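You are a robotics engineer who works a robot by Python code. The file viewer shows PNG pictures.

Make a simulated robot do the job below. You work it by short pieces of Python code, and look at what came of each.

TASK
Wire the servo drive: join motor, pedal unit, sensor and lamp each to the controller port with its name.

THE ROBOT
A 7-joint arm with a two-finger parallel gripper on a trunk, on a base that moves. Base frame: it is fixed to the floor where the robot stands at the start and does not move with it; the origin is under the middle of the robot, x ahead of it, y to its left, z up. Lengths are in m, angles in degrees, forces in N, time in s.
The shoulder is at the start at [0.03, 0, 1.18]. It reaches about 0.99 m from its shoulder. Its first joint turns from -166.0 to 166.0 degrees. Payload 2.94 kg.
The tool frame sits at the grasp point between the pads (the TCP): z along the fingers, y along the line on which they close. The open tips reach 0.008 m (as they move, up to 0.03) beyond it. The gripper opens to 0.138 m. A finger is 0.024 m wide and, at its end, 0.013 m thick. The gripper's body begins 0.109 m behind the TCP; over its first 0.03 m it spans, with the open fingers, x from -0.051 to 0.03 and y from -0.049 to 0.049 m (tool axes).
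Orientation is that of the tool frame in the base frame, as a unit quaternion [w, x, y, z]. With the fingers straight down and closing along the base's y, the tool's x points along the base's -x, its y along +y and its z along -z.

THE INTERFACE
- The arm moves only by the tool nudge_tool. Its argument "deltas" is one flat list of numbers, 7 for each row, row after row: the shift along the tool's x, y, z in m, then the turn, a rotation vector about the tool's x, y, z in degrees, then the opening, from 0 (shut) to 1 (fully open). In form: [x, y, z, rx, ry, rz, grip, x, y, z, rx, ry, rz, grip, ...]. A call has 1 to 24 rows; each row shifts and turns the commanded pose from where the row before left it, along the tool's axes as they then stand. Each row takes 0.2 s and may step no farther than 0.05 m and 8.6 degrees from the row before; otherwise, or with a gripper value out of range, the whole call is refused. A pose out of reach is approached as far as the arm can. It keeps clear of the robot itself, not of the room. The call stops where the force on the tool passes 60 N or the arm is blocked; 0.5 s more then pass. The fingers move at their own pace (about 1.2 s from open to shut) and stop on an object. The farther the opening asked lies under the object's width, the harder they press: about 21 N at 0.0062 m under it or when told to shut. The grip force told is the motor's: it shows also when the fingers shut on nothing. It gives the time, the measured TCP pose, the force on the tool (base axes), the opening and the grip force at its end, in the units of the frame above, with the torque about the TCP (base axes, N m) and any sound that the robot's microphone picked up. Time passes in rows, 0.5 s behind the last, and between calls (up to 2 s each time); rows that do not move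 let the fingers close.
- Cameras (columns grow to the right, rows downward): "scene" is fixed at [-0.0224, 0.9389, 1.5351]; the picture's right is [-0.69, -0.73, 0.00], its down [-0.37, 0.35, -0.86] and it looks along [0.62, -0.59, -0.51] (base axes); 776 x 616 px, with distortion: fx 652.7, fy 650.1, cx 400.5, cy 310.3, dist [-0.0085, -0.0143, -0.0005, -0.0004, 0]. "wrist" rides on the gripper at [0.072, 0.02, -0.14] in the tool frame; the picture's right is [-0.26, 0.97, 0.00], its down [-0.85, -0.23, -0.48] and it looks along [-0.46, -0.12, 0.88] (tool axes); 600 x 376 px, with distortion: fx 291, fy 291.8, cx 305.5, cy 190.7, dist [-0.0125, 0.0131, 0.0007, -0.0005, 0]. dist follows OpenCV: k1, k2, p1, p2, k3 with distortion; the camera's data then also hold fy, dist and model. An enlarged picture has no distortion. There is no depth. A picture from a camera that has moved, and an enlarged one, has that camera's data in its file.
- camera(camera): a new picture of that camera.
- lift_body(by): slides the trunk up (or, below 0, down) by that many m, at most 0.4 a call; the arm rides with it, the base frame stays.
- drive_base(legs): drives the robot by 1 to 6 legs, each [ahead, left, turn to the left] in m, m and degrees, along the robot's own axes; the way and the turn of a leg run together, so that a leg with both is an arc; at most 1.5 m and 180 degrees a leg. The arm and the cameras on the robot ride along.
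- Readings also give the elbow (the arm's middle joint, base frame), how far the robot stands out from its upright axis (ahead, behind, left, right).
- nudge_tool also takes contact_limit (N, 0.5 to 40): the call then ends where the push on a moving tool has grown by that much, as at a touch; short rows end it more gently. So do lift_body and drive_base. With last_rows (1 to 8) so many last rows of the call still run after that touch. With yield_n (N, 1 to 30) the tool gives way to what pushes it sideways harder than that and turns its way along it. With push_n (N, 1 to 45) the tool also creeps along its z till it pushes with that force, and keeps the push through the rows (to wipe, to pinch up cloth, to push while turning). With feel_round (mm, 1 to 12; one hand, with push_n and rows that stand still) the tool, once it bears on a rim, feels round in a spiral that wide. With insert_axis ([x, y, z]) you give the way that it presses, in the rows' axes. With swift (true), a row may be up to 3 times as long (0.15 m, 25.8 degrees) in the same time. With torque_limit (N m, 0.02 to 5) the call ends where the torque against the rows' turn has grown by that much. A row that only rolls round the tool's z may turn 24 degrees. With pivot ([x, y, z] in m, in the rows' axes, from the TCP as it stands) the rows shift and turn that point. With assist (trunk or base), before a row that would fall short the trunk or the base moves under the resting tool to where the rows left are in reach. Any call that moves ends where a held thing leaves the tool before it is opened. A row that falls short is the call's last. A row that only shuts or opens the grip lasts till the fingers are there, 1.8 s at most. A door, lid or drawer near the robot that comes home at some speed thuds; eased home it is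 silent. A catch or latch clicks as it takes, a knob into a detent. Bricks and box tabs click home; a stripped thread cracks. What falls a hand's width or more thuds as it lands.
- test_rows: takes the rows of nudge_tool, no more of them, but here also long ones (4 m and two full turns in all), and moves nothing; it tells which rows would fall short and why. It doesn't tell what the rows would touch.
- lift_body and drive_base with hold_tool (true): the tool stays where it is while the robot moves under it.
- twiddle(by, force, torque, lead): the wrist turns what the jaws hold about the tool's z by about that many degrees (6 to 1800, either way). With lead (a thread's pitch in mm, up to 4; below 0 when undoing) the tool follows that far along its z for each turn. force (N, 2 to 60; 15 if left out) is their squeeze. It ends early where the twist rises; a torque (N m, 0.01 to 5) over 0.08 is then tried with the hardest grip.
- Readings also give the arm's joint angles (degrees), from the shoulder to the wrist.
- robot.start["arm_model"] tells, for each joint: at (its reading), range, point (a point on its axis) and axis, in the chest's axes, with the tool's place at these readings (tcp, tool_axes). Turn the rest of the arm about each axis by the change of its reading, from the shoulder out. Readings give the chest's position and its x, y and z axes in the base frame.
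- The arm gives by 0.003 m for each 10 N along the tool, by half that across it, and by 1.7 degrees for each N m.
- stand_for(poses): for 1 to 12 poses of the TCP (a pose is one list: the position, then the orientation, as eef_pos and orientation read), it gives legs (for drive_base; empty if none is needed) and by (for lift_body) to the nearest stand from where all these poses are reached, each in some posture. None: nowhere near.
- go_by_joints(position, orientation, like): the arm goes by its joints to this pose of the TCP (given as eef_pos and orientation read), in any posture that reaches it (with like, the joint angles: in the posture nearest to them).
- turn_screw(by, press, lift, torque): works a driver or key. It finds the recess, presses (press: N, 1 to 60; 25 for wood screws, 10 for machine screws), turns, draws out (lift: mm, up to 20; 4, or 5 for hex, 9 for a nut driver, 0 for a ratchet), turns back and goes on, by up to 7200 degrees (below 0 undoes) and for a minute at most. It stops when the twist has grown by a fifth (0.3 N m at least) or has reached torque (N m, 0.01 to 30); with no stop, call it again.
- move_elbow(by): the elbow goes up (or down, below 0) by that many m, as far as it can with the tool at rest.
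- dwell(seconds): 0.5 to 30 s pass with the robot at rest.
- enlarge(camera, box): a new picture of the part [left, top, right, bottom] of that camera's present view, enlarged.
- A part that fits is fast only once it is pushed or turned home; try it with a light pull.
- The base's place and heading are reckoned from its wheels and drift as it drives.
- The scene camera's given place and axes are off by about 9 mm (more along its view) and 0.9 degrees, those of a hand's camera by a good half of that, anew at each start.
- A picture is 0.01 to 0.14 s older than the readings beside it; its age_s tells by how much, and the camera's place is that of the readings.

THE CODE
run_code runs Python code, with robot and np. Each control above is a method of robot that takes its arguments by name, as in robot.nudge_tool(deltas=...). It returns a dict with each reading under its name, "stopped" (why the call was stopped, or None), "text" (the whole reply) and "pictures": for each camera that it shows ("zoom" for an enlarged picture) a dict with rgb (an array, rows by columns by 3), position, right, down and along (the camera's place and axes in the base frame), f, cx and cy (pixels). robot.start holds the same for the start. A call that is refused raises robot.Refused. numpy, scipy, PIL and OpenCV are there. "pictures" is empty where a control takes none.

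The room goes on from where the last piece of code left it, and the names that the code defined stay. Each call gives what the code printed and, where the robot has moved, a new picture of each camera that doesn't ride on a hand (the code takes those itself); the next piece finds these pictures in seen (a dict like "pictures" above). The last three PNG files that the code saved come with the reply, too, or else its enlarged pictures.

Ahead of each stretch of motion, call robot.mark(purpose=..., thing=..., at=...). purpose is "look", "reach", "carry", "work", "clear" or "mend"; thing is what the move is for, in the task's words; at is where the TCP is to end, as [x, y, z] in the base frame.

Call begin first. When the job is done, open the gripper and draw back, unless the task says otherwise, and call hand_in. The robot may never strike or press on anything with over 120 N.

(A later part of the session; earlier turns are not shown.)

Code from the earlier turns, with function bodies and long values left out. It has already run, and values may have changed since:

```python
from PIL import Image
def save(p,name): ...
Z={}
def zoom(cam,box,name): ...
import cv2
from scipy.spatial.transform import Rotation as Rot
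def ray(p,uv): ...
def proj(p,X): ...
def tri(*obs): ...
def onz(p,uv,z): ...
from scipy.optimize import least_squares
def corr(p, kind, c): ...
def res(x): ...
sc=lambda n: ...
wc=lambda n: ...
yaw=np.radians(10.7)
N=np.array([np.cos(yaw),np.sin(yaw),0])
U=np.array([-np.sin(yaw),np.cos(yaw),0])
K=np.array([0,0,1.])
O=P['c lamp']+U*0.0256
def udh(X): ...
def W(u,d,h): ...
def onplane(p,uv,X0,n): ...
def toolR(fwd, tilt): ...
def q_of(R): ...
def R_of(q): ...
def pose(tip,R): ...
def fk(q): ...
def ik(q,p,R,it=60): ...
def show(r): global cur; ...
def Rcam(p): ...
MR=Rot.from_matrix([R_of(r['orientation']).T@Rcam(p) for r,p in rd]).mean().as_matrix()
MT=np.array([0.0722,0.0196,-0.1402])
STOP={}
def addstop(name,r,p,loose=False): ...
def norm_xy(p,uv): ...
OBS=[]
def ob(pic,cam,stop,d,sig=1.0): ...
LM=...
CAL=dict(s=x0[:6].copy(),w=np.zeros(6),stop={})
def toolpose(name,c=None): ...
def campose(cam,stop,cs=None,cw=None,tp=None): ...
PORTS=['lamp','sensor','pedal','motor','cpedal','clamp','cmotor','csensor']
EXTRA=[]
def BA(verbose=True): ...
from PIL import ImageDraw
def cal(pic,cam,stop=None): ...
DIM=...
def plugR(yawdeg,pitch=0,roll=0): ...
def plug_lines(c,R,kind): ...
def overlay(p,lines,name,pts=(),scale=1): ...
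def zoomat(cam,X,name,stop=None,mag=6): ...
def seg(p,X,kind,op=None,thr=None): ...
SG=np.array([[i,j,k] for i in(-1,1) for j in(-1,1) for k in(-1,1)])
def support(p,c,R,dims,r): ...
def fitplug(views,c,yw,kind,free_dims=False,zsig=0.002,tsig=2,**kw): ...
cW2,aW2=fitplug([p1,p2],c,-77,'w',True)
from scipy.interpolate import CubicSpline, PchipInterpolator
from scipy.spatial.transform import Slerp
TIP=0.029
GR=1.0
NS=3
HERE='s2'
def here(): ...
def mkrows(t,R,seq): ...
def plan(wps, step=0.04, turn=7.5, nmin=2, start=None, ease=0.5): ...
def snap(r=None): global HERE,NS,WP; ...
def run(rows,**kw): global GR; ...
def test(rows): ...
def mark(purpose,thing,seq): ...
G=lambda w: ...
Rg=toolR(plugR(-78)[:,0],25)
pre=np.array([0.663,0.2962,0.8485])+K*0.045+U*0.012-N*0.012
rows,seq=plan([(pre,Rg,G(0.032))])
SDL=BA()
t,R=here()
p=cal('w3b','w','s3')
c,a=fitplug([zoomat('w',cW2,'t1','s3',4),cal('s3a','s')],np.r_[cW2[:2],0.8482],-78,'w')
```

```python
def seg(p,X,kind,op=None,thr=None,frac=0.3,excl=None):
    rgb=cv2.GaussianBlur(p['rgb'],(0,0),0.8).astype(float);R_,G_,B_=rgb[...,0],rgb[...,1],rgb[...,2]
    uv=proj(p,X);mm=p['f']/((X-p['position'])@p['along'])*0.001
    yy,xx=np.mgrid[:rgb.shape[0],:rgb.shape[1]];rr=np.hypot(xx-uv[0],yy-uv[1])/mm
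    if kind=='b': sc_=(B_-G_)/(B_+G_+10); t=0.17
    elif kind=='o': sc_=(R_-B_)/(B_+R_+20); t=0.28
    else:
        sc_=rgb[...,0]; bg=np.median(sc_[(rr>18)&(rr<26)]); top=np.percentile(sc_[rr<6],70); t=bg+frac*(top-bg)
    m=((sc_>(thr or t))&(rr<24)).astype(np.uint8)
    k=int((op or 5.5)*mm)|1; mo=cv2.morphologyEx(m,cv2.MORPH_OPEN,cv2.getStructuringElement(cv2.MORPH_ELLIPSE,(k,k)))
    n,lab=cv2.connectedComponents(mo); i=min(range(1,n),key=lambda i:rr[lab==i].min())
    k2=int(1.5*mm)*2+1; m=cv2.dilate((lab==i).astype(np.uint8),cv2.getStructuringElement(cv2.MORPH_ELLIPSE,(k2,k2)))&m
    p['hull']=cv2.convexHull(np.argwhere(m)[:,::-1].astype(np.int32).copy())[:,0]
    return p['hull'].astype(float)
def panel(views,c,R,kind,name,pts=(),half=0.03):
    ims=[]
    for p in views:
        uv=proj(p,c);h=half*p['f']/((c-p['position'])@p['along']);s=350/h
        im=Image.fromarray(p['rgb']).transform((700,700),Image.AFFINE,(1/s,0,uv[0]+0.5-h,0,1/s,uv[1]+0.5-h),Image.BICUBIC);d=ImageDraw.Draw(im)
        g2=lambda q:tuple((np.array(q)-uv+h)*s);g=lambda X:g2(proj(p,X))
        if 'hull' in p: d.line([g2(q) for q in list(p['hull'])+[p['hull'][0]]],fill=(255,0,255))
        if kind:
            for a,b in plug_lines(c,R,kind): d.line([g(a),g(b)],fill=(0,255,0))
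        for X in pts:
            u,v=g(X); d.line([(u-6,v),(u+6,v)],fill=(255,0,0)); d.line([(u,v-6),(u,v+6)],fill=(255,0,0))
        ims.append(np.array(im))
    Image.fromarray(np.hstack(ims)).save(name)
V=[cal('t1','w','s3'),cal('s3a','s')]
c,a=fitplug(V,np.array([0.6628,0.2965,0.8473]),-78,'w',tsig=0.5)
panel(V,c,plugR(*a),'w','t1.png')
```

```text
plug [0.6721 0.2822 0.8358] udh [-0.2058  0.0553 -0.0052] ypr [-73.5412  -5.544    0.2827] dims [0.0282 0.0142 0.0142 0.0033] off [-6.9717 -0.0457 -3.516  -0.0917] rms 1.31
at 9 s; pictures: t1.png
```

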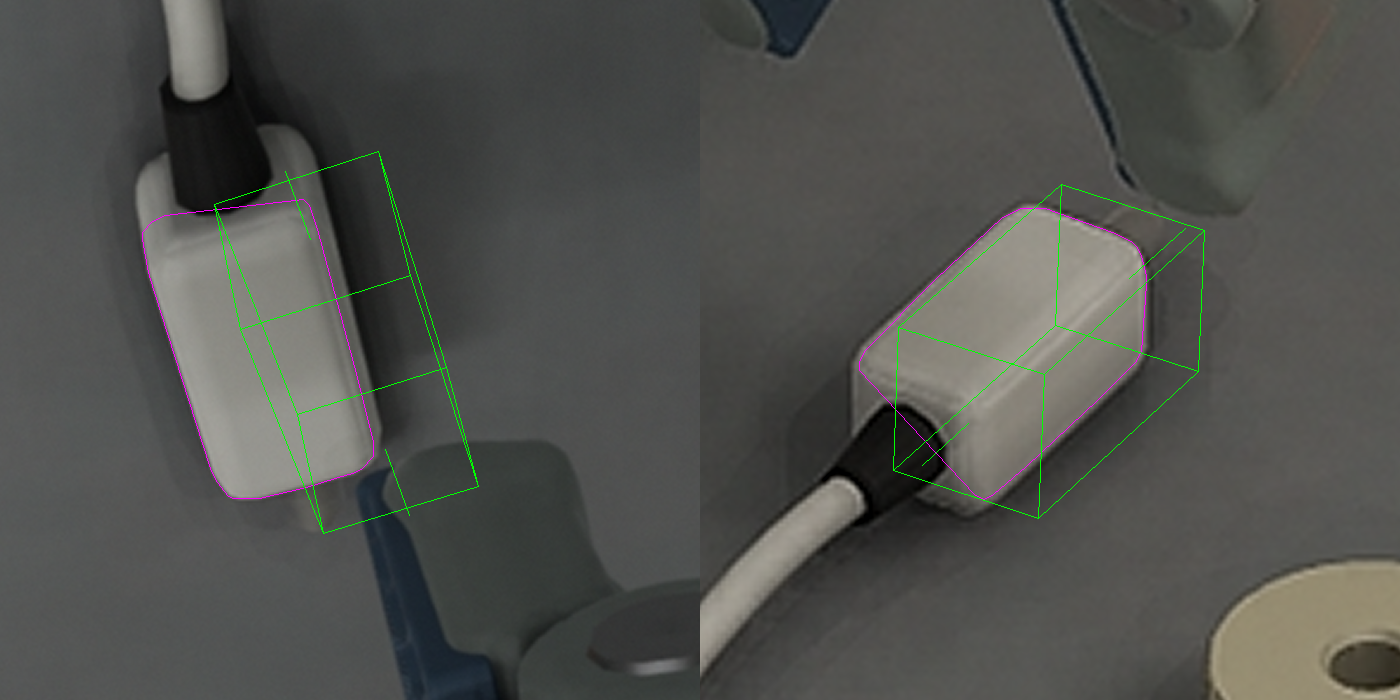

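```python
from scipy.ndimage import map_coordinates
from scipy.spatial import ConvexHull
def score(p,kind):
    rgb=cv2.GaussianBlur(p['rgb'].astype(np.float32),(0,0),0.8);R_,G_,B_=rgb[...,0],rgb[...,1],rgb[...,2]
    if kind=='b': return (B_-G_)/(B_+G_+10)*4
    if kind=='o': return (R_-B_)/(B_+R_+20)*2
    return np.log(R_+10)*1.5
def corners_uv(p,c,R,dims,r):
    C=c+(SG*(np.array(dims)/2-r))@R.T; v=C-p['position']; z=v@p['along']
    return np.c_[v@p['right']/z*p['f']+p['cx'],v@p['down']/z*p['f']+p['cy']], r*p['f']/z
A96=np.linspace(0,2*np.pi,40,endpoint=False)
def outline(p,c,R,dims,r,n=120):
    uv,rad=corners_uv(p,c,R,dims,r)
    pts=(uv[:,None]+rad[:,None,None]*np.c_[np.cos(A96),np.sin(A96)][None]).reshape(-1,2);H=pts[ConvexHull(pts).vertices]
    H=np.r_[H,H[:1]];d=np.diff(H,axis=0);l=np.linalg.norm(d,axis=1);s=np.r_[0,np.cumsum(l)];a=np.linspace(0,s[-1],n,endpoint=False)
    i=np.searchsorted(s,a,side='right')-1;q=H[i]+d[i]*((a-s[i])/l[i])[:,None];nn=np.c_[d[i,1],-d[i,0]]/l[i,None]
    return q,nn
def fitplug(views,c,ypr,kind,zsig=0.002,tsig=2,xysig=0.02,ysig=30,search=(2.5,1.5,0.8),offsig=0.3,pts=(),skip=None,quiet=False):
    D=DIM[kind];dims=[D['L'],D['Wd'],D['H']];r=D['rr'];ypr=np.array(ypr if np.ndim(ypr) else [ypr,0,0],float)
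    x=np.r_[c,ypr,np.zeros(2*len(views))];xp=x.copy();S=[score(p,kind) for p in views]
    mms=[p['f']/((c-p['position'])@p['along'])*0.001 for p in views]
    for se in search:
        E=[]
        for i,p in enumerate(views):
            q,nn=outline(p,x[:3],plugR(*x[3:6]),dims,r);q=q+x[6+2*i:8+2*i]*mms[i];ts=np.arange(-se*mms[i],se*mms[i]+.1,0.5)
            P_=q[:,None]+ts[None,:,None]*nn[:,None];smp=lambda Q:map_coordinates(S[i],[Q[...,1],Q[...,0]],order=1,mode='nearest')
            g=smp(P_-nn[:,None]*1.5)-smp(P_+nn[:,None]*1.5);j=g.argmax(1);gm=g.max(1);ok=(gm>0.15)&(j>0)&(j<len(ts)-1)
            e=P_[np.arange(len(q)),j]
            if skip: ok&=~skip(i,p,e)
            E.append((e[ok],nn[ok]));p['edges']=e[ok]
        def f(x,w=None):
            R=plugR(*x[3:6]);o=[]
            for i,(p,(e,nn)) in enumerate(zip(views,E)):
                uv,rad=corners_uv(p,x[:3],R,dims,r);h=(uv@nn.T+rad[:,None]).max(0)+nn@x[6+2*i:8+2*i]*mms[i]
                d=(h-(e*nn).sum(1))/mms[i]/0.25;o.append(np.sign(d)*np.sqrt(np.log1p(d*d))*0.7)
            for i,loc,uv in pts: o.append((proj(views[i],x[:3]+R@np.array(loc))+x[6+2*i:8+2*i]*mms[i]-uv)/mms[i]/0.15)
            o+=[(x[:2]-xp[:2])/xysig,[(x[2]-xp[2])/zsig,(x[3]-xp[3])/ysig,(x[4]-xp[4])/tsig,(x[5]-xp[5])/tsig],x[6:]/offsig]
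            return np.concatenate(o)
        s=least_squares(f,x,x_scale=np.r_[[.001]*3,1,1,1,np.ones(2*len(views))]);x=s.x
    if not quiet: print('plug',x[:3],'udh',udh(x[:3]),'ypr',x[3:6],'off',x[6:],'n',[len(e[0]) for e in E],'rms',round(np.sqrt(np.mean(s.fun**2)),2))
    return x[:3],x[3:6]
def panel(views,c,R,kind,name,pts=(),half=0.03):
    ims=[]
    for p in views:
        uv=proj(p,c);h=half*p['f']/((c-p['position'])@p['along']);s=350/h
        im=Image.fromarray(p['rgb']).transform((700,700),Image.AFFINE,(1/s,0,uv[0]+0.5-h,0,1/s,uv[1]+0.5-h),Image.BICUBIC);d=ImageDraw.Draw(im)
        g2=lambda q:tuple((np.array(q)-uv+h)*s);g=lambda X:g2(proj(p,X))
        if kind:
            D=DIM[kind];q,_=outline(p,c,R,[D['L'],D['Wd'],D['H']],D['rr']);d.line([g2(a) for a in list(q)+[q[0]]],fill=(0,255,0))
            for a,b in plug_lines(c,R,kind)[-2:]: d.line([g(a),g(b)],fill=(0,255,0))
        for e in p.get('edges',[]):
            u,v=g2(e); d.ellipse([u-1,v-1,u+1,v+1],fill=(255,0,255))
        for X in pts:
            u,v=g(X); d.line([(u-6,v),(u+6,v)],fill=(255,0,0)); d.line([(u,v-6),(u,v+6)],fill=(255,0,0))
        ims.append(np.array(im))
    Image.fromarray(np.hstack(ims)).save(name)
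c,a=fitplug(V,np.array([0.6628,0.2965,0.8473]),-78,'w',tsig=0.5)
panel(V,c,plugR(*a),'w','t1.png')
```

```text
plug [0.6628 0.2968 0.8473] udh [-0.1897  0.0617  0.0063] ypr [-77.6959  -0.3782  -0.1564] off [-0.0492  0.1015 -0.0828  0.0555] n [110, 111] rms 0.33
at 9 s; pictures: t1.png
```

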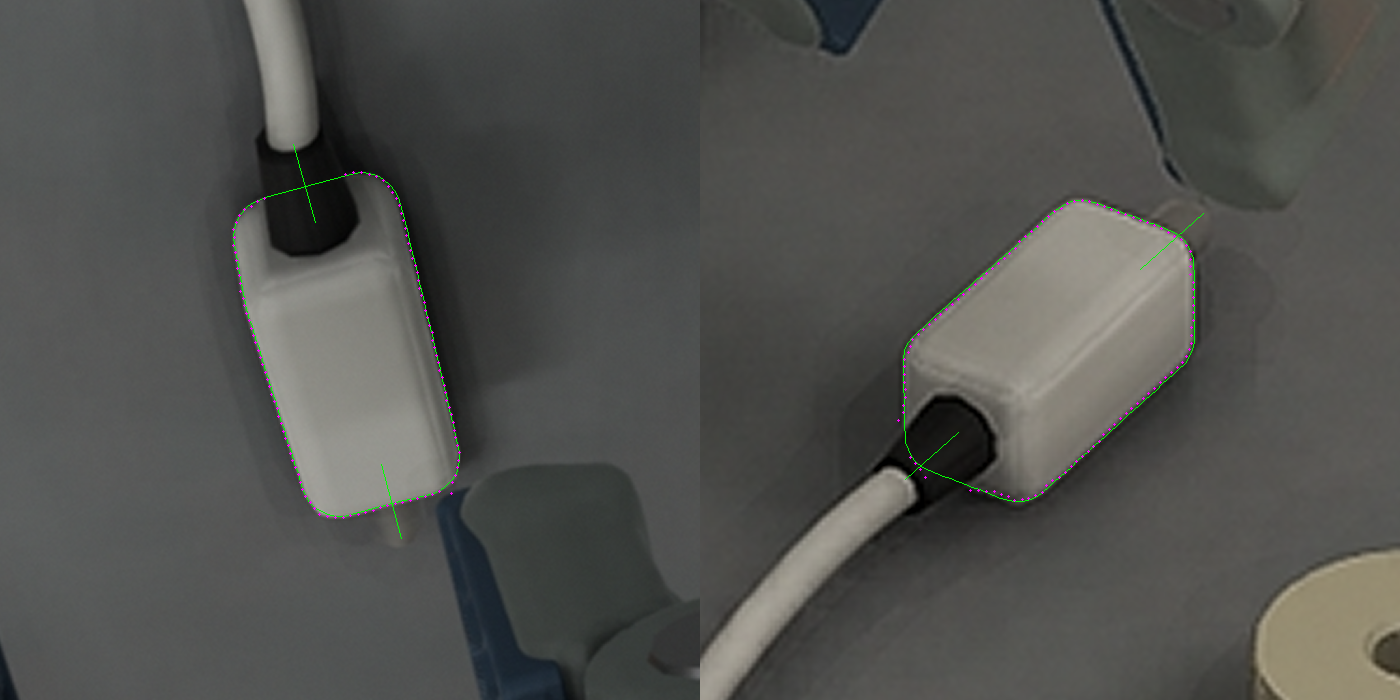

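```python
TIP=0.0262; ZT=0.8403; O[2]=ZT
def grasp_tip(c,yw,tilt,back=0.001,clear=0.0008):
    f=plugR(yw)[:,0]; p=np.array(c)-f*back; t=np.radians(tilt)
    p[2]=ZT+clear+0.012*np.sin(t)+0.0012*np.cos(t); return p,toolR(f,tilt)
pg,Rg=grasp_tip(c,a[0],25)
rows,seq=plan([(pg+K*0.02+U*0.004,Rg,G(0.024)),(pg,Rg,G(0.024))],step=0.012)
mark('reach','lamp cable plug',seq); r=run(rows,contact_limit=4)
print('err',here()[0]-seq[-1][0],np.degrees(Rot.from_matrix(here()[1]@seq[-1][1].T).as_rotvec()))
plugW=(c,a)
if not r['stopped']: r=run([0,0,0,0,0,0,0])
```

```text
stop None t 11.5 tcp [0.6612 0.3098 0.8721] udh [-0.1766  0.0609  0.0318] F [-0.2, -0.5, 0.5] T [-0.01, 0.03, -0.02] w 0.0236 0.1 q [-29.7, 40.8, -28.4, 82.5, -7.9, 58.3, 89.8]
["joints allow a turn about the tool's z of: [120.0, -290.0]"]
s4 tip udh [-0.1875  0.0608  0.0077]
err [0.0007 0.0013 0.0008] [ 0.1621 -0.2054 -0.1718]
stop None t 12.0 tcp [0.6619 0.3088 0.8706] udh [-0.1777  0.0604  0.0303] F [-0.1, -0.5, -0.3] T [0.0, -0.02, -0.03] w 0.0141 20.0 q [-29.5, 40.7, -28.3, 82.6, -8.0, 58.1, 89.4]
['mean force: [0.23, 0.02, 0.04]', "joints allow a turn about the tool's z of: [120.0, -290.0]"]
s5 tip udh [-0.1883  0.0604  0.0065]
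at 12 s; pictures: scene, w.png
```

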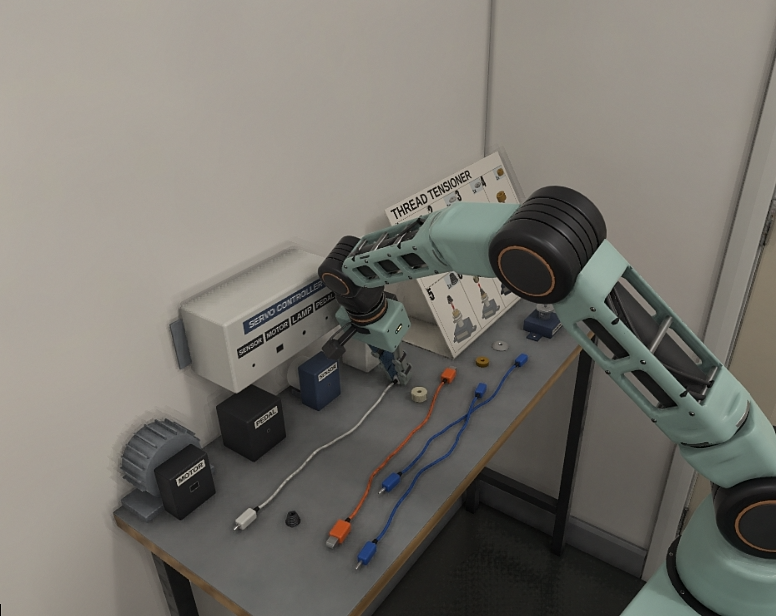

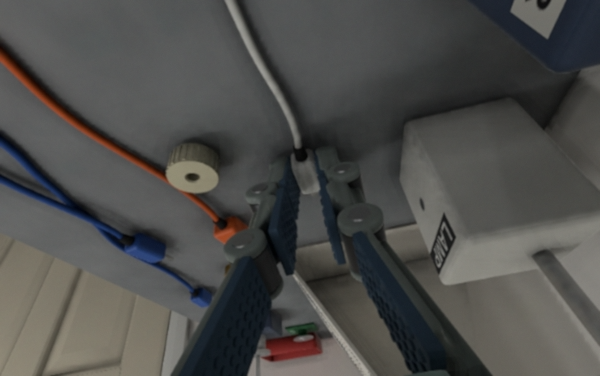

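```python
zoom('wrist',[150,120,450,308],'w5a')
V=[zoomat('w',c,'t1',HERE,5),zoomat('s',c,'t2')]
c5,a5=fitplug(V[:1],c,a,'w',zsig=0.0003,tsig=1)
panel(V,c5,plugR(*a5),'w','t1.png')
t,R=here(); print('in hand',R.T@(c5-t),R.T@plugR(*a5))
import os; os.remove('t2.png')
```

```text
plug [0.6644 0.2977 0.8471] udh [-0.1892  0.06    0.0068] ypr [-77.2909  -0.6845  -1.052 ] off [-0.0348 -0.147 ] n [90] rms 0.47
in hand [-0.0009  0.0004  0.0263] [[-0.9022  0.0103 -0.4312]
 [ 0.0008  0.9998  0.0221]
 [ 0.4313  0.0196 -0.902 ]]
at 12 s; pictures: w5a.png, t1.png
```

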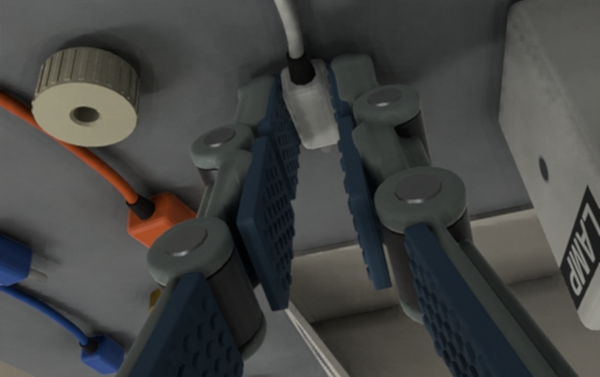

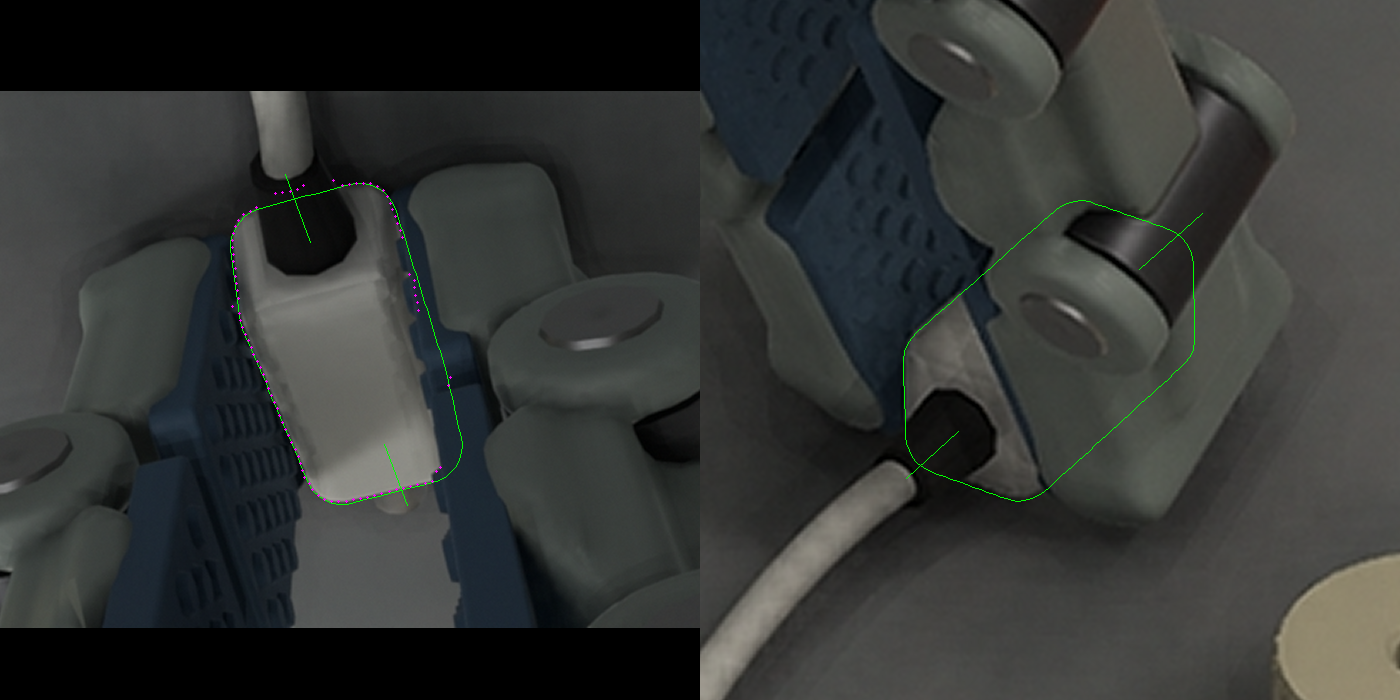

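```python
ob('w5a','w','s5',{'knob':(86,114.5),'lamp':(543.5,168)},1.0); ob('w5a','w','s5',{'O2b':(134,198),'B2b':(83,338)},2.5)
SDL=BA()
def reframe():
    global N,U,yaw
    Q=np.array([LM[k][:2] for k in PORTS]); v=np.linalg.svd(Q-Q.mean(0))[2][0]; v=v*np.sign(v[1]); yaw=np.arctan2(-v[0],v[1])
    N=np.array([np.cos(yaw),np.sin(yaw),0]);U=np.array([-np.sin(yaw),np.cos(yaw),0]); print('yaw',np.degrees(yaw))
    for k in PORTS: print(' ',k,udh(LM[k]),SDL[k])
reframe()
def inhand(pitch): # plug axes in the tool frame
    t=np.radians(pitch); return np.array([[-np.cos(t),0,np.sin(t)],[0,1,0],[-np.sin(t),0,-np.cos(t)]]).T
HC=np.array([-0.0009,0.0,0.0263]); HR=inhand(25.2); KIND='w'
def at_port(port,gap,off=(0,0)):
    # finger tip point and tool axes for the pin's end standing gap before the port
    D=DIM[KIND]; Rp=np.array([N,U,K]).T; c=LM[port]-N*(gap+D['pin']+D['L']/2)+U*off[0]+K*off[1]
    R=Rp@HR.T; t=c-R@HC; return t+R[:,2]*TIP,R
pe,Re=at_port('lamp',0.008)
t,R=here(); p0=t+R[:,2]*TIP
Rm=Slerp([0,1],Rot.from_matrix([R,Re]))
rows,seq=plan([(p0+K*0.018-N*0.002,Rm(0.08).as_matrix(),0),(W(-0.197,0.052,0.044),Rm(0.6).as_matrix(),0),(pe,Re,0)],step=0.02,turn=7); test(rows)
mark('carry','lamp cable plug',seq); r=run(rows)
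print('err',here()[0]-seq[-1][0],np.degrees(Rot.from_matrix(here()[1]@seq[-1][1].T).as_rotvec()))
```

```text
rms 0.3470397458200273 bad []
scene [-0.0035  0.0056  0.0056] [ 0.4037 -0.0787  1.2009] wrist [-0.0019 -0.0011  0.0055] [0.2775 0.535  0.0643] sd [0.0007 0.0008 0.0012] [0.1136 0.1242 0.2003]
yaw 10.727129358632212
  lamp [-0.2001  0.0002  0.0387] [0.0009 0.0014 0.0013]
  sensor [-0.0697  0.0001  0.0388] [0.0011 0.0013 0.0014]
  pedal [0.0704 0.0002 0.0389] [0.0014 0.0012 0.0014]
  motor [0.2109 0.0003 0.0387] [0.0018 0.0013 0.0014]
  cpedal [-0.0774  0.001   0.1644] [0.0009 0.0012 0.0012]
  clamp [-0.0255  0.0008  0.1644] [0.001  0.0012 0.0012]
  cmotor [0.0265 0.0009 0.1644] [0.0011 0.0012 0.0012]
  csensor [0.0785 0.0008 0.1644] [0.0012 0.0012 0.0012]
13 rows; every row is in reach
stop None t 15.0 tcp [0.6803 0.2924 0.903 ] udh [-0.1973  0.0454  0.0627] F [0.6, 0.3, -0.3] T [-0.02, -0.01, 0.01] w 0.0141 20.9 q [12.5, 24.6, 9.6, 99.7, 5.0, 31.7, -18.8]
["joints allow a turn about the tool's z of: [230.0, -200.0]"]
s6 tip udh [-0.198   0.0341  0.0383]
err [-0.0014  0.0018 -0.0001] [ 0.2707 -0.0039 -0.082 ]
at 15 s; pictures: scene, w.png
```

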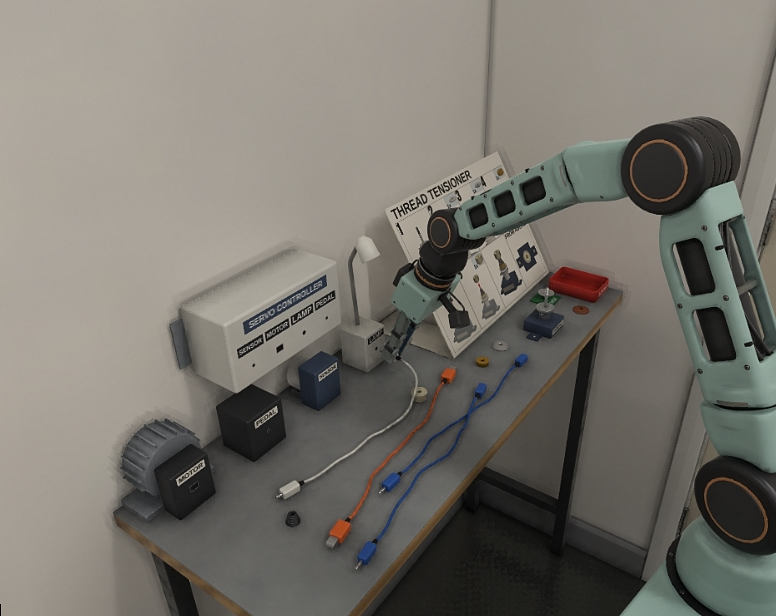

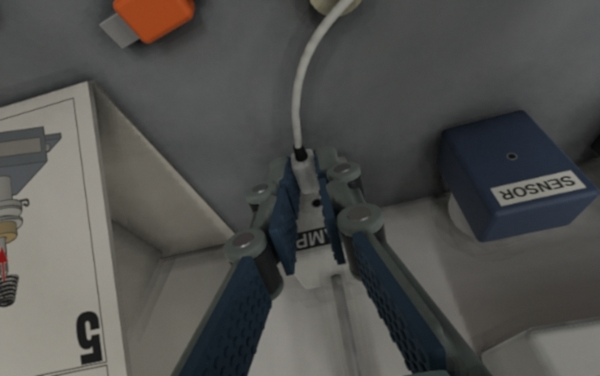

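```python
def plug_now():
    t,R=here(); return t+R@HC, R@HR
def tip_now():
    c,R=plug_now(); D=DIM[KIND]; return c+R[:,0]*(D['L']/2+D['pin'])
c,Rp=plug_now()
V=[zoomat('w',tip_now(),'w6a',HERE,4.5),zoomat('s',tip_now(),'s6a')]
panel(V,c,Rp,'w','t1.png',pts=[LM['lamp']],half=0.036)
zoom('wrist',[440,110,560,185],'w6b'); print(proj(cal('w6b','w',HERE),LM['sensor']), proj(V[0],LM['lamp']))
os.remove('s6a.png')
```

```text
[341.0481 234.8472] [297.5383 223.9383]
at 15 s; pictures: w6a.png, t1.png, w6b.png
```

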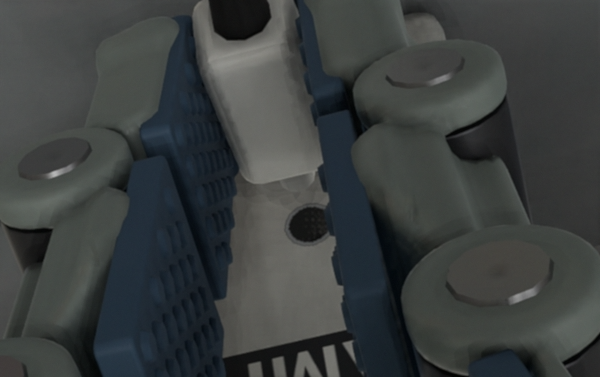

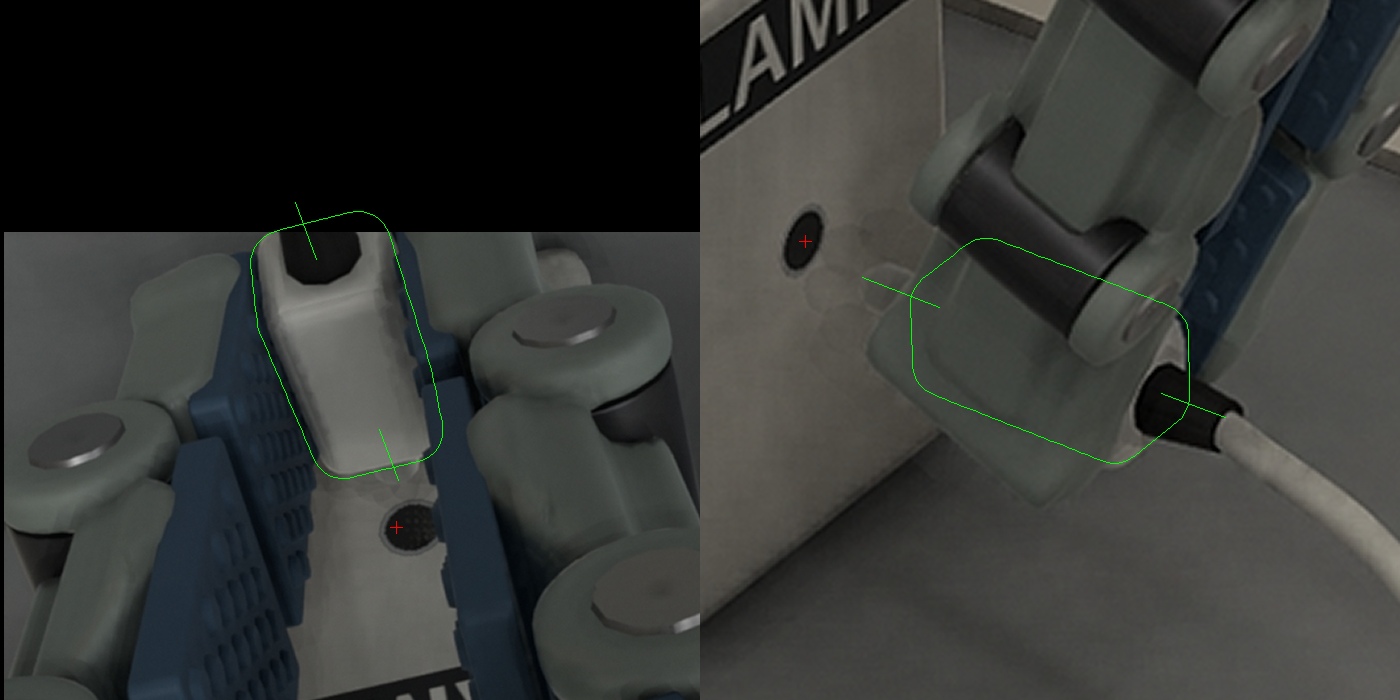

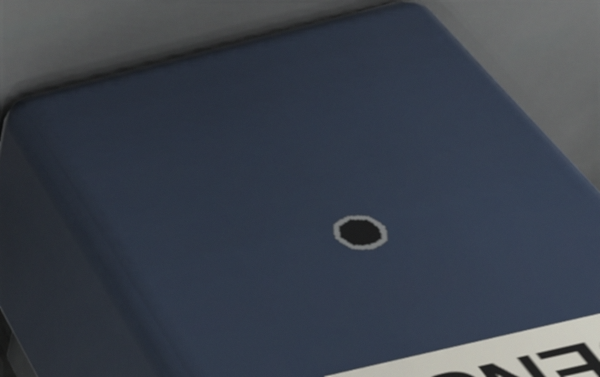

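```python
t,R=here()
zoomat('s',t+R@np.array([0,0.048,-0.143]),'s6b'); 
p=cal('s6b','s'); print({k:proj(p,t+R@LM[k]) for k in ['g_u1','g_u2','g_l1','g_l2']})
save(Z['s6a'],'s6a.png')
zoom('wrist',[255,125,355,188],'w6c')
print(cur['eef_pos'],cur['orientation'],WP['position']-R@MT)
```

```text
{'g_u1': array([356.1076, 201.1643]), 'g_u2': array([478.4556, 301.4081]), 'g_l1': array([302.0048, 311.95  ]), 'g_l2': array([420.8716, 410.7215])}
[0.6803, 0.2924, 0.903] [0.218, -0.091, 0.972, 0.023] [0.6808 0.2909 0.9016]
at 15 s; pictures: s6b.png, s6a.png, w6c.png
```

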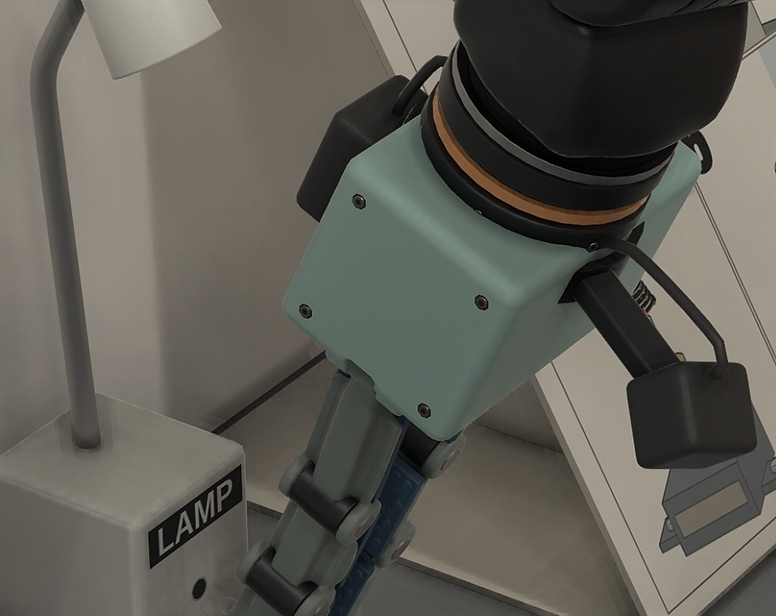

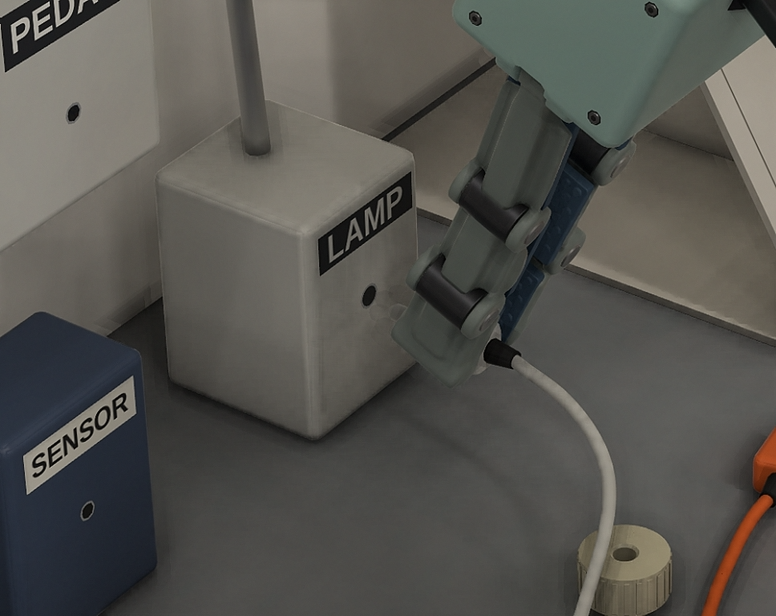

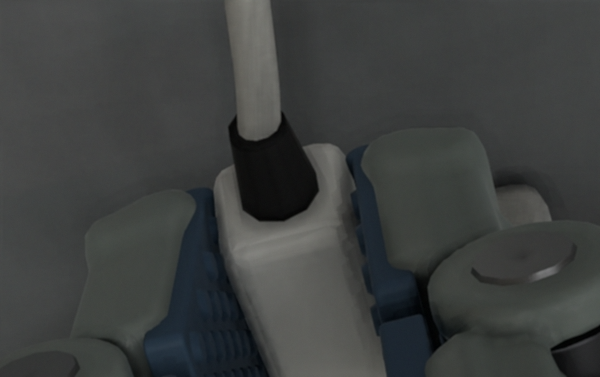

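```python
def blob(pic,uv,rad):
    # centre of the dark spot (holes filled) near uv
    g=cv2.GaussianBlur(Z[pic]['rgb'].astype(np.float32).mean(2),(0,0),0.6);yy,xx=np.mgrid[:g.shape[0],:g.shape[1]];rr=np.hypot(xx-uv[0],yy-uv[1])
    bg=np.median(g[(rr>rad*1.5)&(rr<rad*2)]);lo=np.percentile(g[rr<rad*1.2],8)
    m=((g<(bg+lo)/2)&(rr<rad*1.7)).astype(np.uint8);cs,_=cv2.findContours(m,cv2.RETR_EXTERNAL,cv2.CHAIN_APPROX_NONE)
    h=cv2.convexHull(max(cs,key=cv2.contourArea));M=cv2.moments(h);return (round(M['m10']/M['m00'],2),round(M['m01']/M['m00'],2))
d={k:blob('s6b',uv,7) for k,uv in {'g_u1':(359,201),'g_u2':(482,302),'g_l1':(305,311),'g_l2':(424,411),'lamp':(199,588)}.items()};print(d)
ob('s6b','s','s6',d,0.7)
d={k:blob('s6a',uv,10) for k,uv in {'cpedal':(73,112),'lamp':(369,295)}.items()};d['sensor']=(87,510.5);print(d); ob('s6a','s',None,d,0.7)
ob('w6b','w','s6',{'sensor':(360,232.5)},1.0); ob('w6a','w','s6',{'lamp':(310,223.5)},1.2)
ob('w6c','w','s6',{'g_boot1':(255,125)},3); ob('s6a','s','s6',{'g_boot1':(517,361)},1.5)
ob('w6c','w','s6',{'g_c1':(209,189)},5)
LM['g_boot1']=HC+HR@[-0.022,0,0]; LM['g_c1']=np.array([0.012,-0.007,0.026])
EXTRA.append(lambda lm:np.array([lm['g_boot1'][1]/0.0003,(lm['g_c1'][1]+0.007)/0.0005,(lm['g_c1'][0]-0.0118)/0.0005]))
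import inspect
PS=0.0009
def BA(verbose=True):
    for k in {o[2] for o in OBS}-set(LM):
        A=np.zeros((3,3));b=np.zeros(3)
        for cam,st,kk,xy,sg in OBS:
            if kk==k:
                o,R=campose(cam,st);d=R@np.r_[xy,1];d/=np.linalg.norm(d)
                if k.startswith('g_'):
                    t,Rt=toolpose(st);o=Rt.T@(o-t);d=Rt.T@d
                M=np.eye(3)-np.outer(d,d);A+=M;b+=M@o
        LM[k]=np.linalg.lstsq(A,b,rcond=None)[0]
    ks=sorted({o[2] for o in OBS});ss=sorted({o[1] for o in OBS if o[1]})
    x=np.r_[CAL['s'],CAL['w'],np.concatenate([CAL['stop'].get(s,np.zeros(6)) for s in ss]),np.concatenate([LM[k] for k in ks])]
    si=np.array([ss.index(o[1]) if o[1] else 0 for o in OBS]);ki=np.array([ks.index(o[2]) for o in OBS]);isg=np.array([o[2][:2]=='g_' for o in OBS]);isw=np.array([o[0]=='w' for o in OBS])
    XY=np.array([o[3] for o in OBS]);SGM=np.array([o[4] for o in OBS]);t0=np.array([STOP[s]['t'] for s in ss]);Rs0=np.array([STOP[s]['R'] for s in ss])
    PR=np.array([np.r_[[.004,.004,PS],np.radians([.1,.1,.3])] if STOP[s]['loose'] else np.r_[[PS]*3,np.radians([.1]*3)] for s in ss]);n=len(ss)
    def unpack(x):
        return x[:6],x[6:12],{s:x[12+6*i:18+6*i] for i,s in enumerate(ss)},{k:x[12+6*n+3*i:15+6*n+3*i] for i,k in enumerate(ks)}
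    def f(x,det=False):
        cs,cw=x[:6],x[6:12];st=x[12:12+6*n].reshape(n,6);L=x[12+6*n:].reshape(-1,3);lm=dict(zip(ks,L))
        T=t0+st[:,:3];Rs=Rot.from_rotvec(st[:,3:]).as_matrix()@Rs0
        X=L[ki];X=np.where(isg[:,None],T[si]+np.einsum('nij,nj->ni',Rs[si],X),X)
        ow=T+Rs@(MT+MR@cw[:3]);Rw=Rs@(MR@Rot.from_rotvec(cw[3:]).as_matrix());oS,RS=campose('s',None,cs=cs)
        v=np.where(isw[:,None],np.einsum('ni,nij->nj',X-ow[si],Rw[si]),(X-oS)@RS);d=(v[:,:2]/v[:,2:]-XY)/SGM[:,None]
        if det: return d
        out=[(np.sign(d)*np.sqrt(8*(np.sqrt(1+d*d/4)-1)+1e-18)).ravel(),cs[:3]/0.008,cs[3:]/np.radians(0.7),cw[:3]/0.004,cw[3:]/np.radians(0.4),(st/PR).ravel()]
        out.append([(lm['g_p1'][0]+lm['g_p2'][0])/0.001,(lm['g_p1'][1]+0.0689)/0.001,(lm['g_p2'][1]+0.0689)/0.001,(lm['g_p1'][2]-0.008)/0.001,(lm['g_p2'][2]-0.008)/0.001])
        out.append([(lm['g_l1'][0]+lm['g_l2'][0])/0.001,(lm['g_l1'][0]-lm['g_u1'][0])/0.0002,(lm['g_l2'][0]-lm['g_u2'][0])/0.0002,(lm['g_l1'][2]-lm['g_l2'][2])/0.0002,(lm['g_u1'][2]-lm['g_u2'][2])/0.0002,(lm['g_l1'][1]-lm['g_l2'][1])/0.0002,(lm['g_u1'][1]-lm['g_u2'][1])/0.0002,(lm['g_l1'][1]-lm['g_u1'][1])/0.0002])
        zl=np.array([lm[k][2] for k in PORTS[:4]]);zh=np.array([lm[k][2] for k in PORTS[4:]])
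        out+=[(zl-zl.mean())/0.0004,(zh-zh.mean())/0.0003]
        for e in EXTRA: out.append(e(lm))
        return np.concatenate(out)
    for it in range(6):
        r0=f(x);J=np.array([(f(x+1e-6*e)-r0)/1e-6 for e in np.eye(len(x))]).T;H=J.T@J;dx=-np.linalg.solve(H,J.T@r0);x=x+dx
        if np.abs(dx).max()<1e-5: break
    CAL['s'],CAL['w'],st,lm=unpack(x);CAL['stop'].update(st);LM.update(lm)
    SD=unpack(np.sqrt(np.diag(np.linalg.inv(H))));d=f(x,True)
    if verbose:
        print('rms',np.sqrt((d**2).mean()).round(2),'bad',[(OBS[i][:3],np.round(d[i],1)) for i in range(len(d)) if np.abs(d[i]).max()>2.5])
        print('scene',CAL['s'][:3],np.degrees(CAL['s'][3:]),'wrist',CAL['w'][:3],np.degrees(CAL['w'][3:]))
        if HERE in st: print('this stop',st[HERE][:3],np.degrees(st[HERE][3:]))
    return SD[3]
SDL=BA(); reframe()
for s in CAL['stop']: print(s,CAL['stop'][s][:3],np.degrees(CAL['stop'][s][3:]))
print(LM['g_boot1'],HC+HR@[-0.022,0,0],LM['g_c1'],LM['g_l1'],LM['g_l2'])
def report(port):
    c,Rp=plug_now(); e=tip_now()-LM[port]; print('pin end from port: u %.4f d %.4f h %.4f'%(e@U,-e@N,e[2]),'axis yaw %.2f pitch %.2f roll %.2f'%(np.degrees(Rp[:,0]@U),np.degrees(Rp[2,0]),np.degrees(Rp[2,1])))
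report('lamp')
V=[cal('w6a','w',HERE),cal('s6a','s')]
panel(V,*plug_now(),'w','t1.png',pts=[LM['lamp']],half=0.036)
```

```text
{'g_u1': (358.81, 201.19), 'g_u2': (481.07, 302.06), 'g_l1': (305.1, 310.81), 'g_l2': (423.85, 410.18), 'lamp': (198.75, 588.46)}
{'cpedal': (73.27, 112.7), 'lamp': (368.66, 295.38), 'sensor': (87, 510.5)}
rms 0.34 bad []
scene [-0.0023  0.0052  0.0059] [ 0.3705 -0.1539  1.0646] wrist [-0.0024 -0.001   0.0053] [ 0.3374  0.5778 -0.079 ]
this stop [ 0.0001 -0.0006 -0.0001] [ 0.0224 -0.0245 -0.0363]
yaw 10.896720229805975
  lamp [-0.199   0.0011  0.039 ] [0.0007 0.0007 0.001 ]
  sensor [-0.0687  0.0013  0.0392] [0.0007 0.0007 0.0011]
  pedal [0.0712 0.0011 0.0391] [0.001  0.0008 0.0011]
  motor [0.2115 0.0013 0.039 ] [0.0012 0.0009 0.0011]
  cpedal [-0.0765  0.0017  0.1644] [0.0008 0.0007 0.001 ]
  clamp [-0.0247  0.0016  0.1644] [0.0009 0.0007 0.001 ]
  cmotor [0.0272 0.0016 0.1644] [0.0009 0.0007 0.0011]
  csensor [0.0792 0.0015 0.1644] [0.001  0.0007 0.001 ]
s0 [ 0.      0.0007 -0.0002] [-0.0136 -0.0077  0.039 ]
s1 [ 0.0003 -0.0003  0.0002] [ 0.0019 -0.0052  0.0039]
s2 [-0.0008  0.0005 -0.0003] [0.0377 0.075  0.0215]
s3 [ 0.0003 -0.0001 -0.0002] [-0.0048  0.0214  0.0085]
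s5 [0.0001 0.0004 0.0007] [-0.0292 -0.0008  0.0039]
s6 [ 0.0001 -0.0006 -0.0001] [ 0.0224 -0.0245 -0.0363]
[0.02   0.     0.0184] [0.019  0.     0.0169] [ 0.0118 -0.007   0.027 ] [-0.021   0.048  -0.1227] [ 0.021   0.048  -0.1227]
pin end from port: u 0.0004 d 0.0086 h -0.0005 axis yaw -0.29 pitch 0.08 roll 0.28
at 15 s; pictures: t1.png
```

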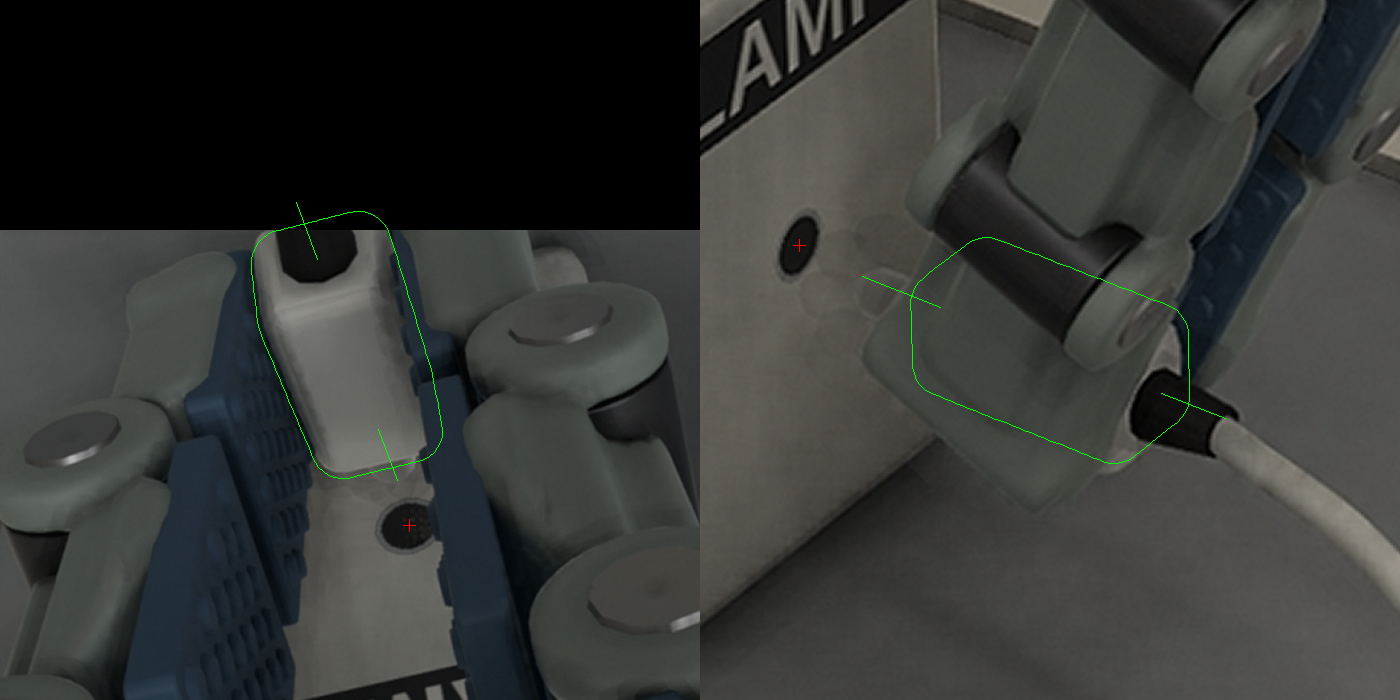

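```python
A24=np.linspace(0,2*np.pi,24,endpoint=False)
def circ(x,r): return np.c_[np.full(24,x),r*np.cos(A24),r*np.sin(A24)]
def parts(kind):
    D=DIM[kind];a=0.014
    return {'body':(SG*(np.array([D['L'],D['Wd'],D['H']])/2-D['rr']),D['rr']),'boot':(np.r_[circ(-a,0.0038),circ(-a-0.008,0.0026)],0.00005)}
def puv(p,c,R,part):
    v=c+part[0]@R.T-p['position'];z=v@p['along']
    return np.c_[v@p['right']/z*p['f']+p['cx'],v@p['down']/z*p['f']+p['cy']],part[1]*p['f']/z
def outl(p,c,R,part,n):
    uv,rad=puv(p,c,R,part)
    pts=(uv[:,None]+rad[:,None,None]*np.c_[np.cos(A96),np.sin(A96)][None]).reshape(-1,2);H=pts[ConvexHull(pts).vertices]
    H=np.r_[H,H[:1]];d=np.diff(H,axis=0);l=np.linalg.norm(d,axis=1);s=np.r_[0,np.cumsum(l)];a=np.linspace(0,s[-1],n,endpoint=False)
    i=np.searchsorted(s,a,side='right')-1;return H[i]+d[i]*((a-s[i])/l[i])[:,None],np.c_[d[i,1],-d[i,0]]/l[i,None]
def fitgen(views,kind,pose_of,x,prior,search=(2,1.2,0.7),offsig=0.2,use=None,pts=(),skip=None):
    PA=parts(kind);nx=len(x);x=np.r_[x,np.zeros(2*len(views))];c,_=pose_of(x[:nx])
    S=[{'body':score(p,kind),'boot':-1.2*np.log(cv2.GaussianBlur(p['rgb'].astype(np.float32).max(2),(0,0),0.8)+12)} for p in views]
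    mms=[p['f']/((c-p['position'])@p['along'])*0.001 for p in views]
    for se in search:
        E=[];c,R=pose_of(x[:nx])
        for i,p in enumerate(views):
            p['edges']=[]
            for nm in (use[i] if use else PA):
                q,nn=outl(p,c,R,PA[nm],110 if nm=='body' else 40);q=q+x[nx+2*i:nx+2+2*i]*mms[i];ts=np.arange(-se*mms[i],se*mms[i]+.1,0.25)
                P_=q[:,None]+ts[None,:,None]*nn[:,None];smp=lambda Q:map_coordinates(S[i][nm],[Q[...,1],Q[...,0]],order=1,mode='nearest')
                g=smp(P_-nn[:,None]*1.2)-smp(P_+nn[:,None]*1.2);j=g.argmax(1);ok=(g.max(1)>(0.15 if nm=='body' else 0.3))&(j>0)&(j<len(ts)-1);e=P_[np.arange(len(q)),j]
                if skip: ok&=~skip(i,nm,p,e,nn)
                E.append((i,nm,e[ok],nn[ok]));p['edges']+=list(e[ok])
        def f(x):
            c,R=pose_of(x[:nx]);o=[]
            for i,nm,e,nn in E:
                uv,rad=puv(views[i],c,R,PA[nm]);h=(uv@nn.T+rad[:,None]).max(0)+nn@x[nx+2*i:nx+2+2*i]*mms[i]
                d=(h-(e*nn).sum(1))/mms[i]/0.25;o.append(np.sign(d)*np.sqrt(np.log1p(d*d))*0.7)
            for i,loc,uv in pts: o.append((proj(views[i],c+R@np.array(loc))+x[nx+2*i:nx+2+2*i]*mms[i]-uv)/mms[i]/0.2)
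            return np.concatenate(o+[prior(x[:nx]),x[nx:]/offsig])
        s=least_squares(f,x);x=s.x
    print('fit n',[(i,nm,len(e)) for i,nm,e,_ in E],'off',x[nx:],'rms',round(np.sqrt(np.mean(s.fun**2)),2));return x[:nx]
def fitplug(views,c,ypr,kind,zsig=1.0,tsig=1.5,**kw):
    ypr=np.array(ypr if np.ndim(ypr) else [ypr,0,0],float);c=np.array(c)
    x=fitgen(views,kind,lambda x:(c+x[:3]/1000,plugR(*(ypr+x[3:]))),np.zeros(6),lambda x:x/[20,20,zsig,30,tsig,tsig],**kw)
    c=c+x[:3]/1000;ypr=ypr+x[3:];print('plug',c,'udh',udh(c),'ypr',ypr);return c,ypr
def fithand(views,sig=(2,0.5,2,1.0,2,1.0),**kw):
    global HC,HR
    t,R=here();c0,R0_=HC.copy(),HR.copy()
    loc=lambda x:(c0+x[:3]/1000,Rot.from_rotvec(np.radians(x[3:])).as_matrix()@R0_)
    def po(x): c,Rl=loc(x); return t+R@c,R@Rl
    def skip(i,nm,p,e,nn):
        if nm=='body' and np.linalg.norm(p['position']-t)<0.3: return nn[:,0]>0.6   # hidden by the near pad
        return np.zeros(len(e),bool)
    x=fitgen(views,KIND,po,np.zeros(6),lambda x:x/sig,skip=skip,**kw);HC,HR=loc(x);print('in hand',HC,'change',x)
def panel(views,c,R,kind,name,pts=(),half=0.03,ctr=None):
    ims=[];ctr=c if ctr is None else ctr
    for p in views:
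        uv=proj(p,ctr);h=half*p['f']/((ctr-p['position'])@p['along']);s=350/h
        im=Image.fromarray(p['rgb']).transform((700,700),Image.AFFINE,(1/s,0,uv[0]+0.5-h,0,1/s,uv[1]+0.5-h),Image.BICUBIC)
        im=Image.fromarray((255*(np.array(im)/255.)**0.75).astype(np.uint8));d=ImageDraw.Draw(im)
        g2=lambda q:tuple((np.array(q)-uv+h)*s);g=lambda X:g2(proj(p,X))
        if kind:
            D=DIM[kind];PA=dict(parts(kind))
            PA['pin']=(np.array([[0.014,0,0],[0.014+D['pin']-D['r'],0,0]]),D['r']) if kind!='o' else (SG*[D['pin']/2,0.006,0.004]+[0.014+D['pin']/2,0,0],0.00005)
            for nm in PA:
                q,_=outl(p,c,R,PA[nm],100)
                if nm=='pin':
                    for a in q[::2]: d.point(g2(a),fill=(255,255,0))
                else: d.line([g2(a) for a in list(q)+[q[0]]],fill=(0,255,0))
        for e in p.get('edges',[]):
            u,v=g2(e); d.ellipse([u-1,v-1,u+1,v+1],fill=(255,0,255))
        for X in pts:
            u,v=g(X); d.line([(u-6,v),(u+6,v)],fill=(255,0,0)); d.line([(u,v-6),(u,v+6)],fill=(255,0,0))
        ims.append(np.array(im))
    Image.fromarray(np.hstack(ims)).save(name)
OBS[:]=[o for o in OBS if o[2]!='g_boot1']; EXTRA[-1]=lambda lm:np.array([(lm['g_c1'][1]+0.007)/0.0005,(lm['g_c1'][0]-0.0118)/0.0005])
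SDL=BA()
V=[zoomat('w',plug_now()[0]+N*0.006,'w6d',HERE,4),cal('s6a','s')]
HC=np.array([-0.0005,0,0.027])
fithand(V,use=[['body','boot'],['boot']]); report('lamp')
panel(V,*plug_now(),'w','t1.png',pts=[LM['lamp']],half=0.033,ctr=plug_now()[0]+N*0.006); os.remove('w6d.png')
```

```text
rms 0.34 bad []
scene [-0.0023  0.0052  0.0059] [ 0.366  -0.1518  1.0721] wrist [-0.0023 -0.001   0.0053] [ 0.34    0.5752 -0.0745]
this stop [ 0.0002 -0.0006 -0.0001] [ 0.0186 -0.0282 -0.0276]
fit n [(0, 'body', 60), (0, 'boot', 34), (1, 'boot', 33)] off [ 0.0179 -0.027  -0.0209 -0.0187] rms 0.25
in hand [-0.001   0.0002  0.0278] change [-0.463   0.1757  0.7865  0.1615 -1.1335 -0.0188]
pin end from port: u 0.0005 d 0.0079 h -0.0014 axis yaw -0.33 pitch 1.22 roll 0.12
at 15 s; pictures: t1.png
```

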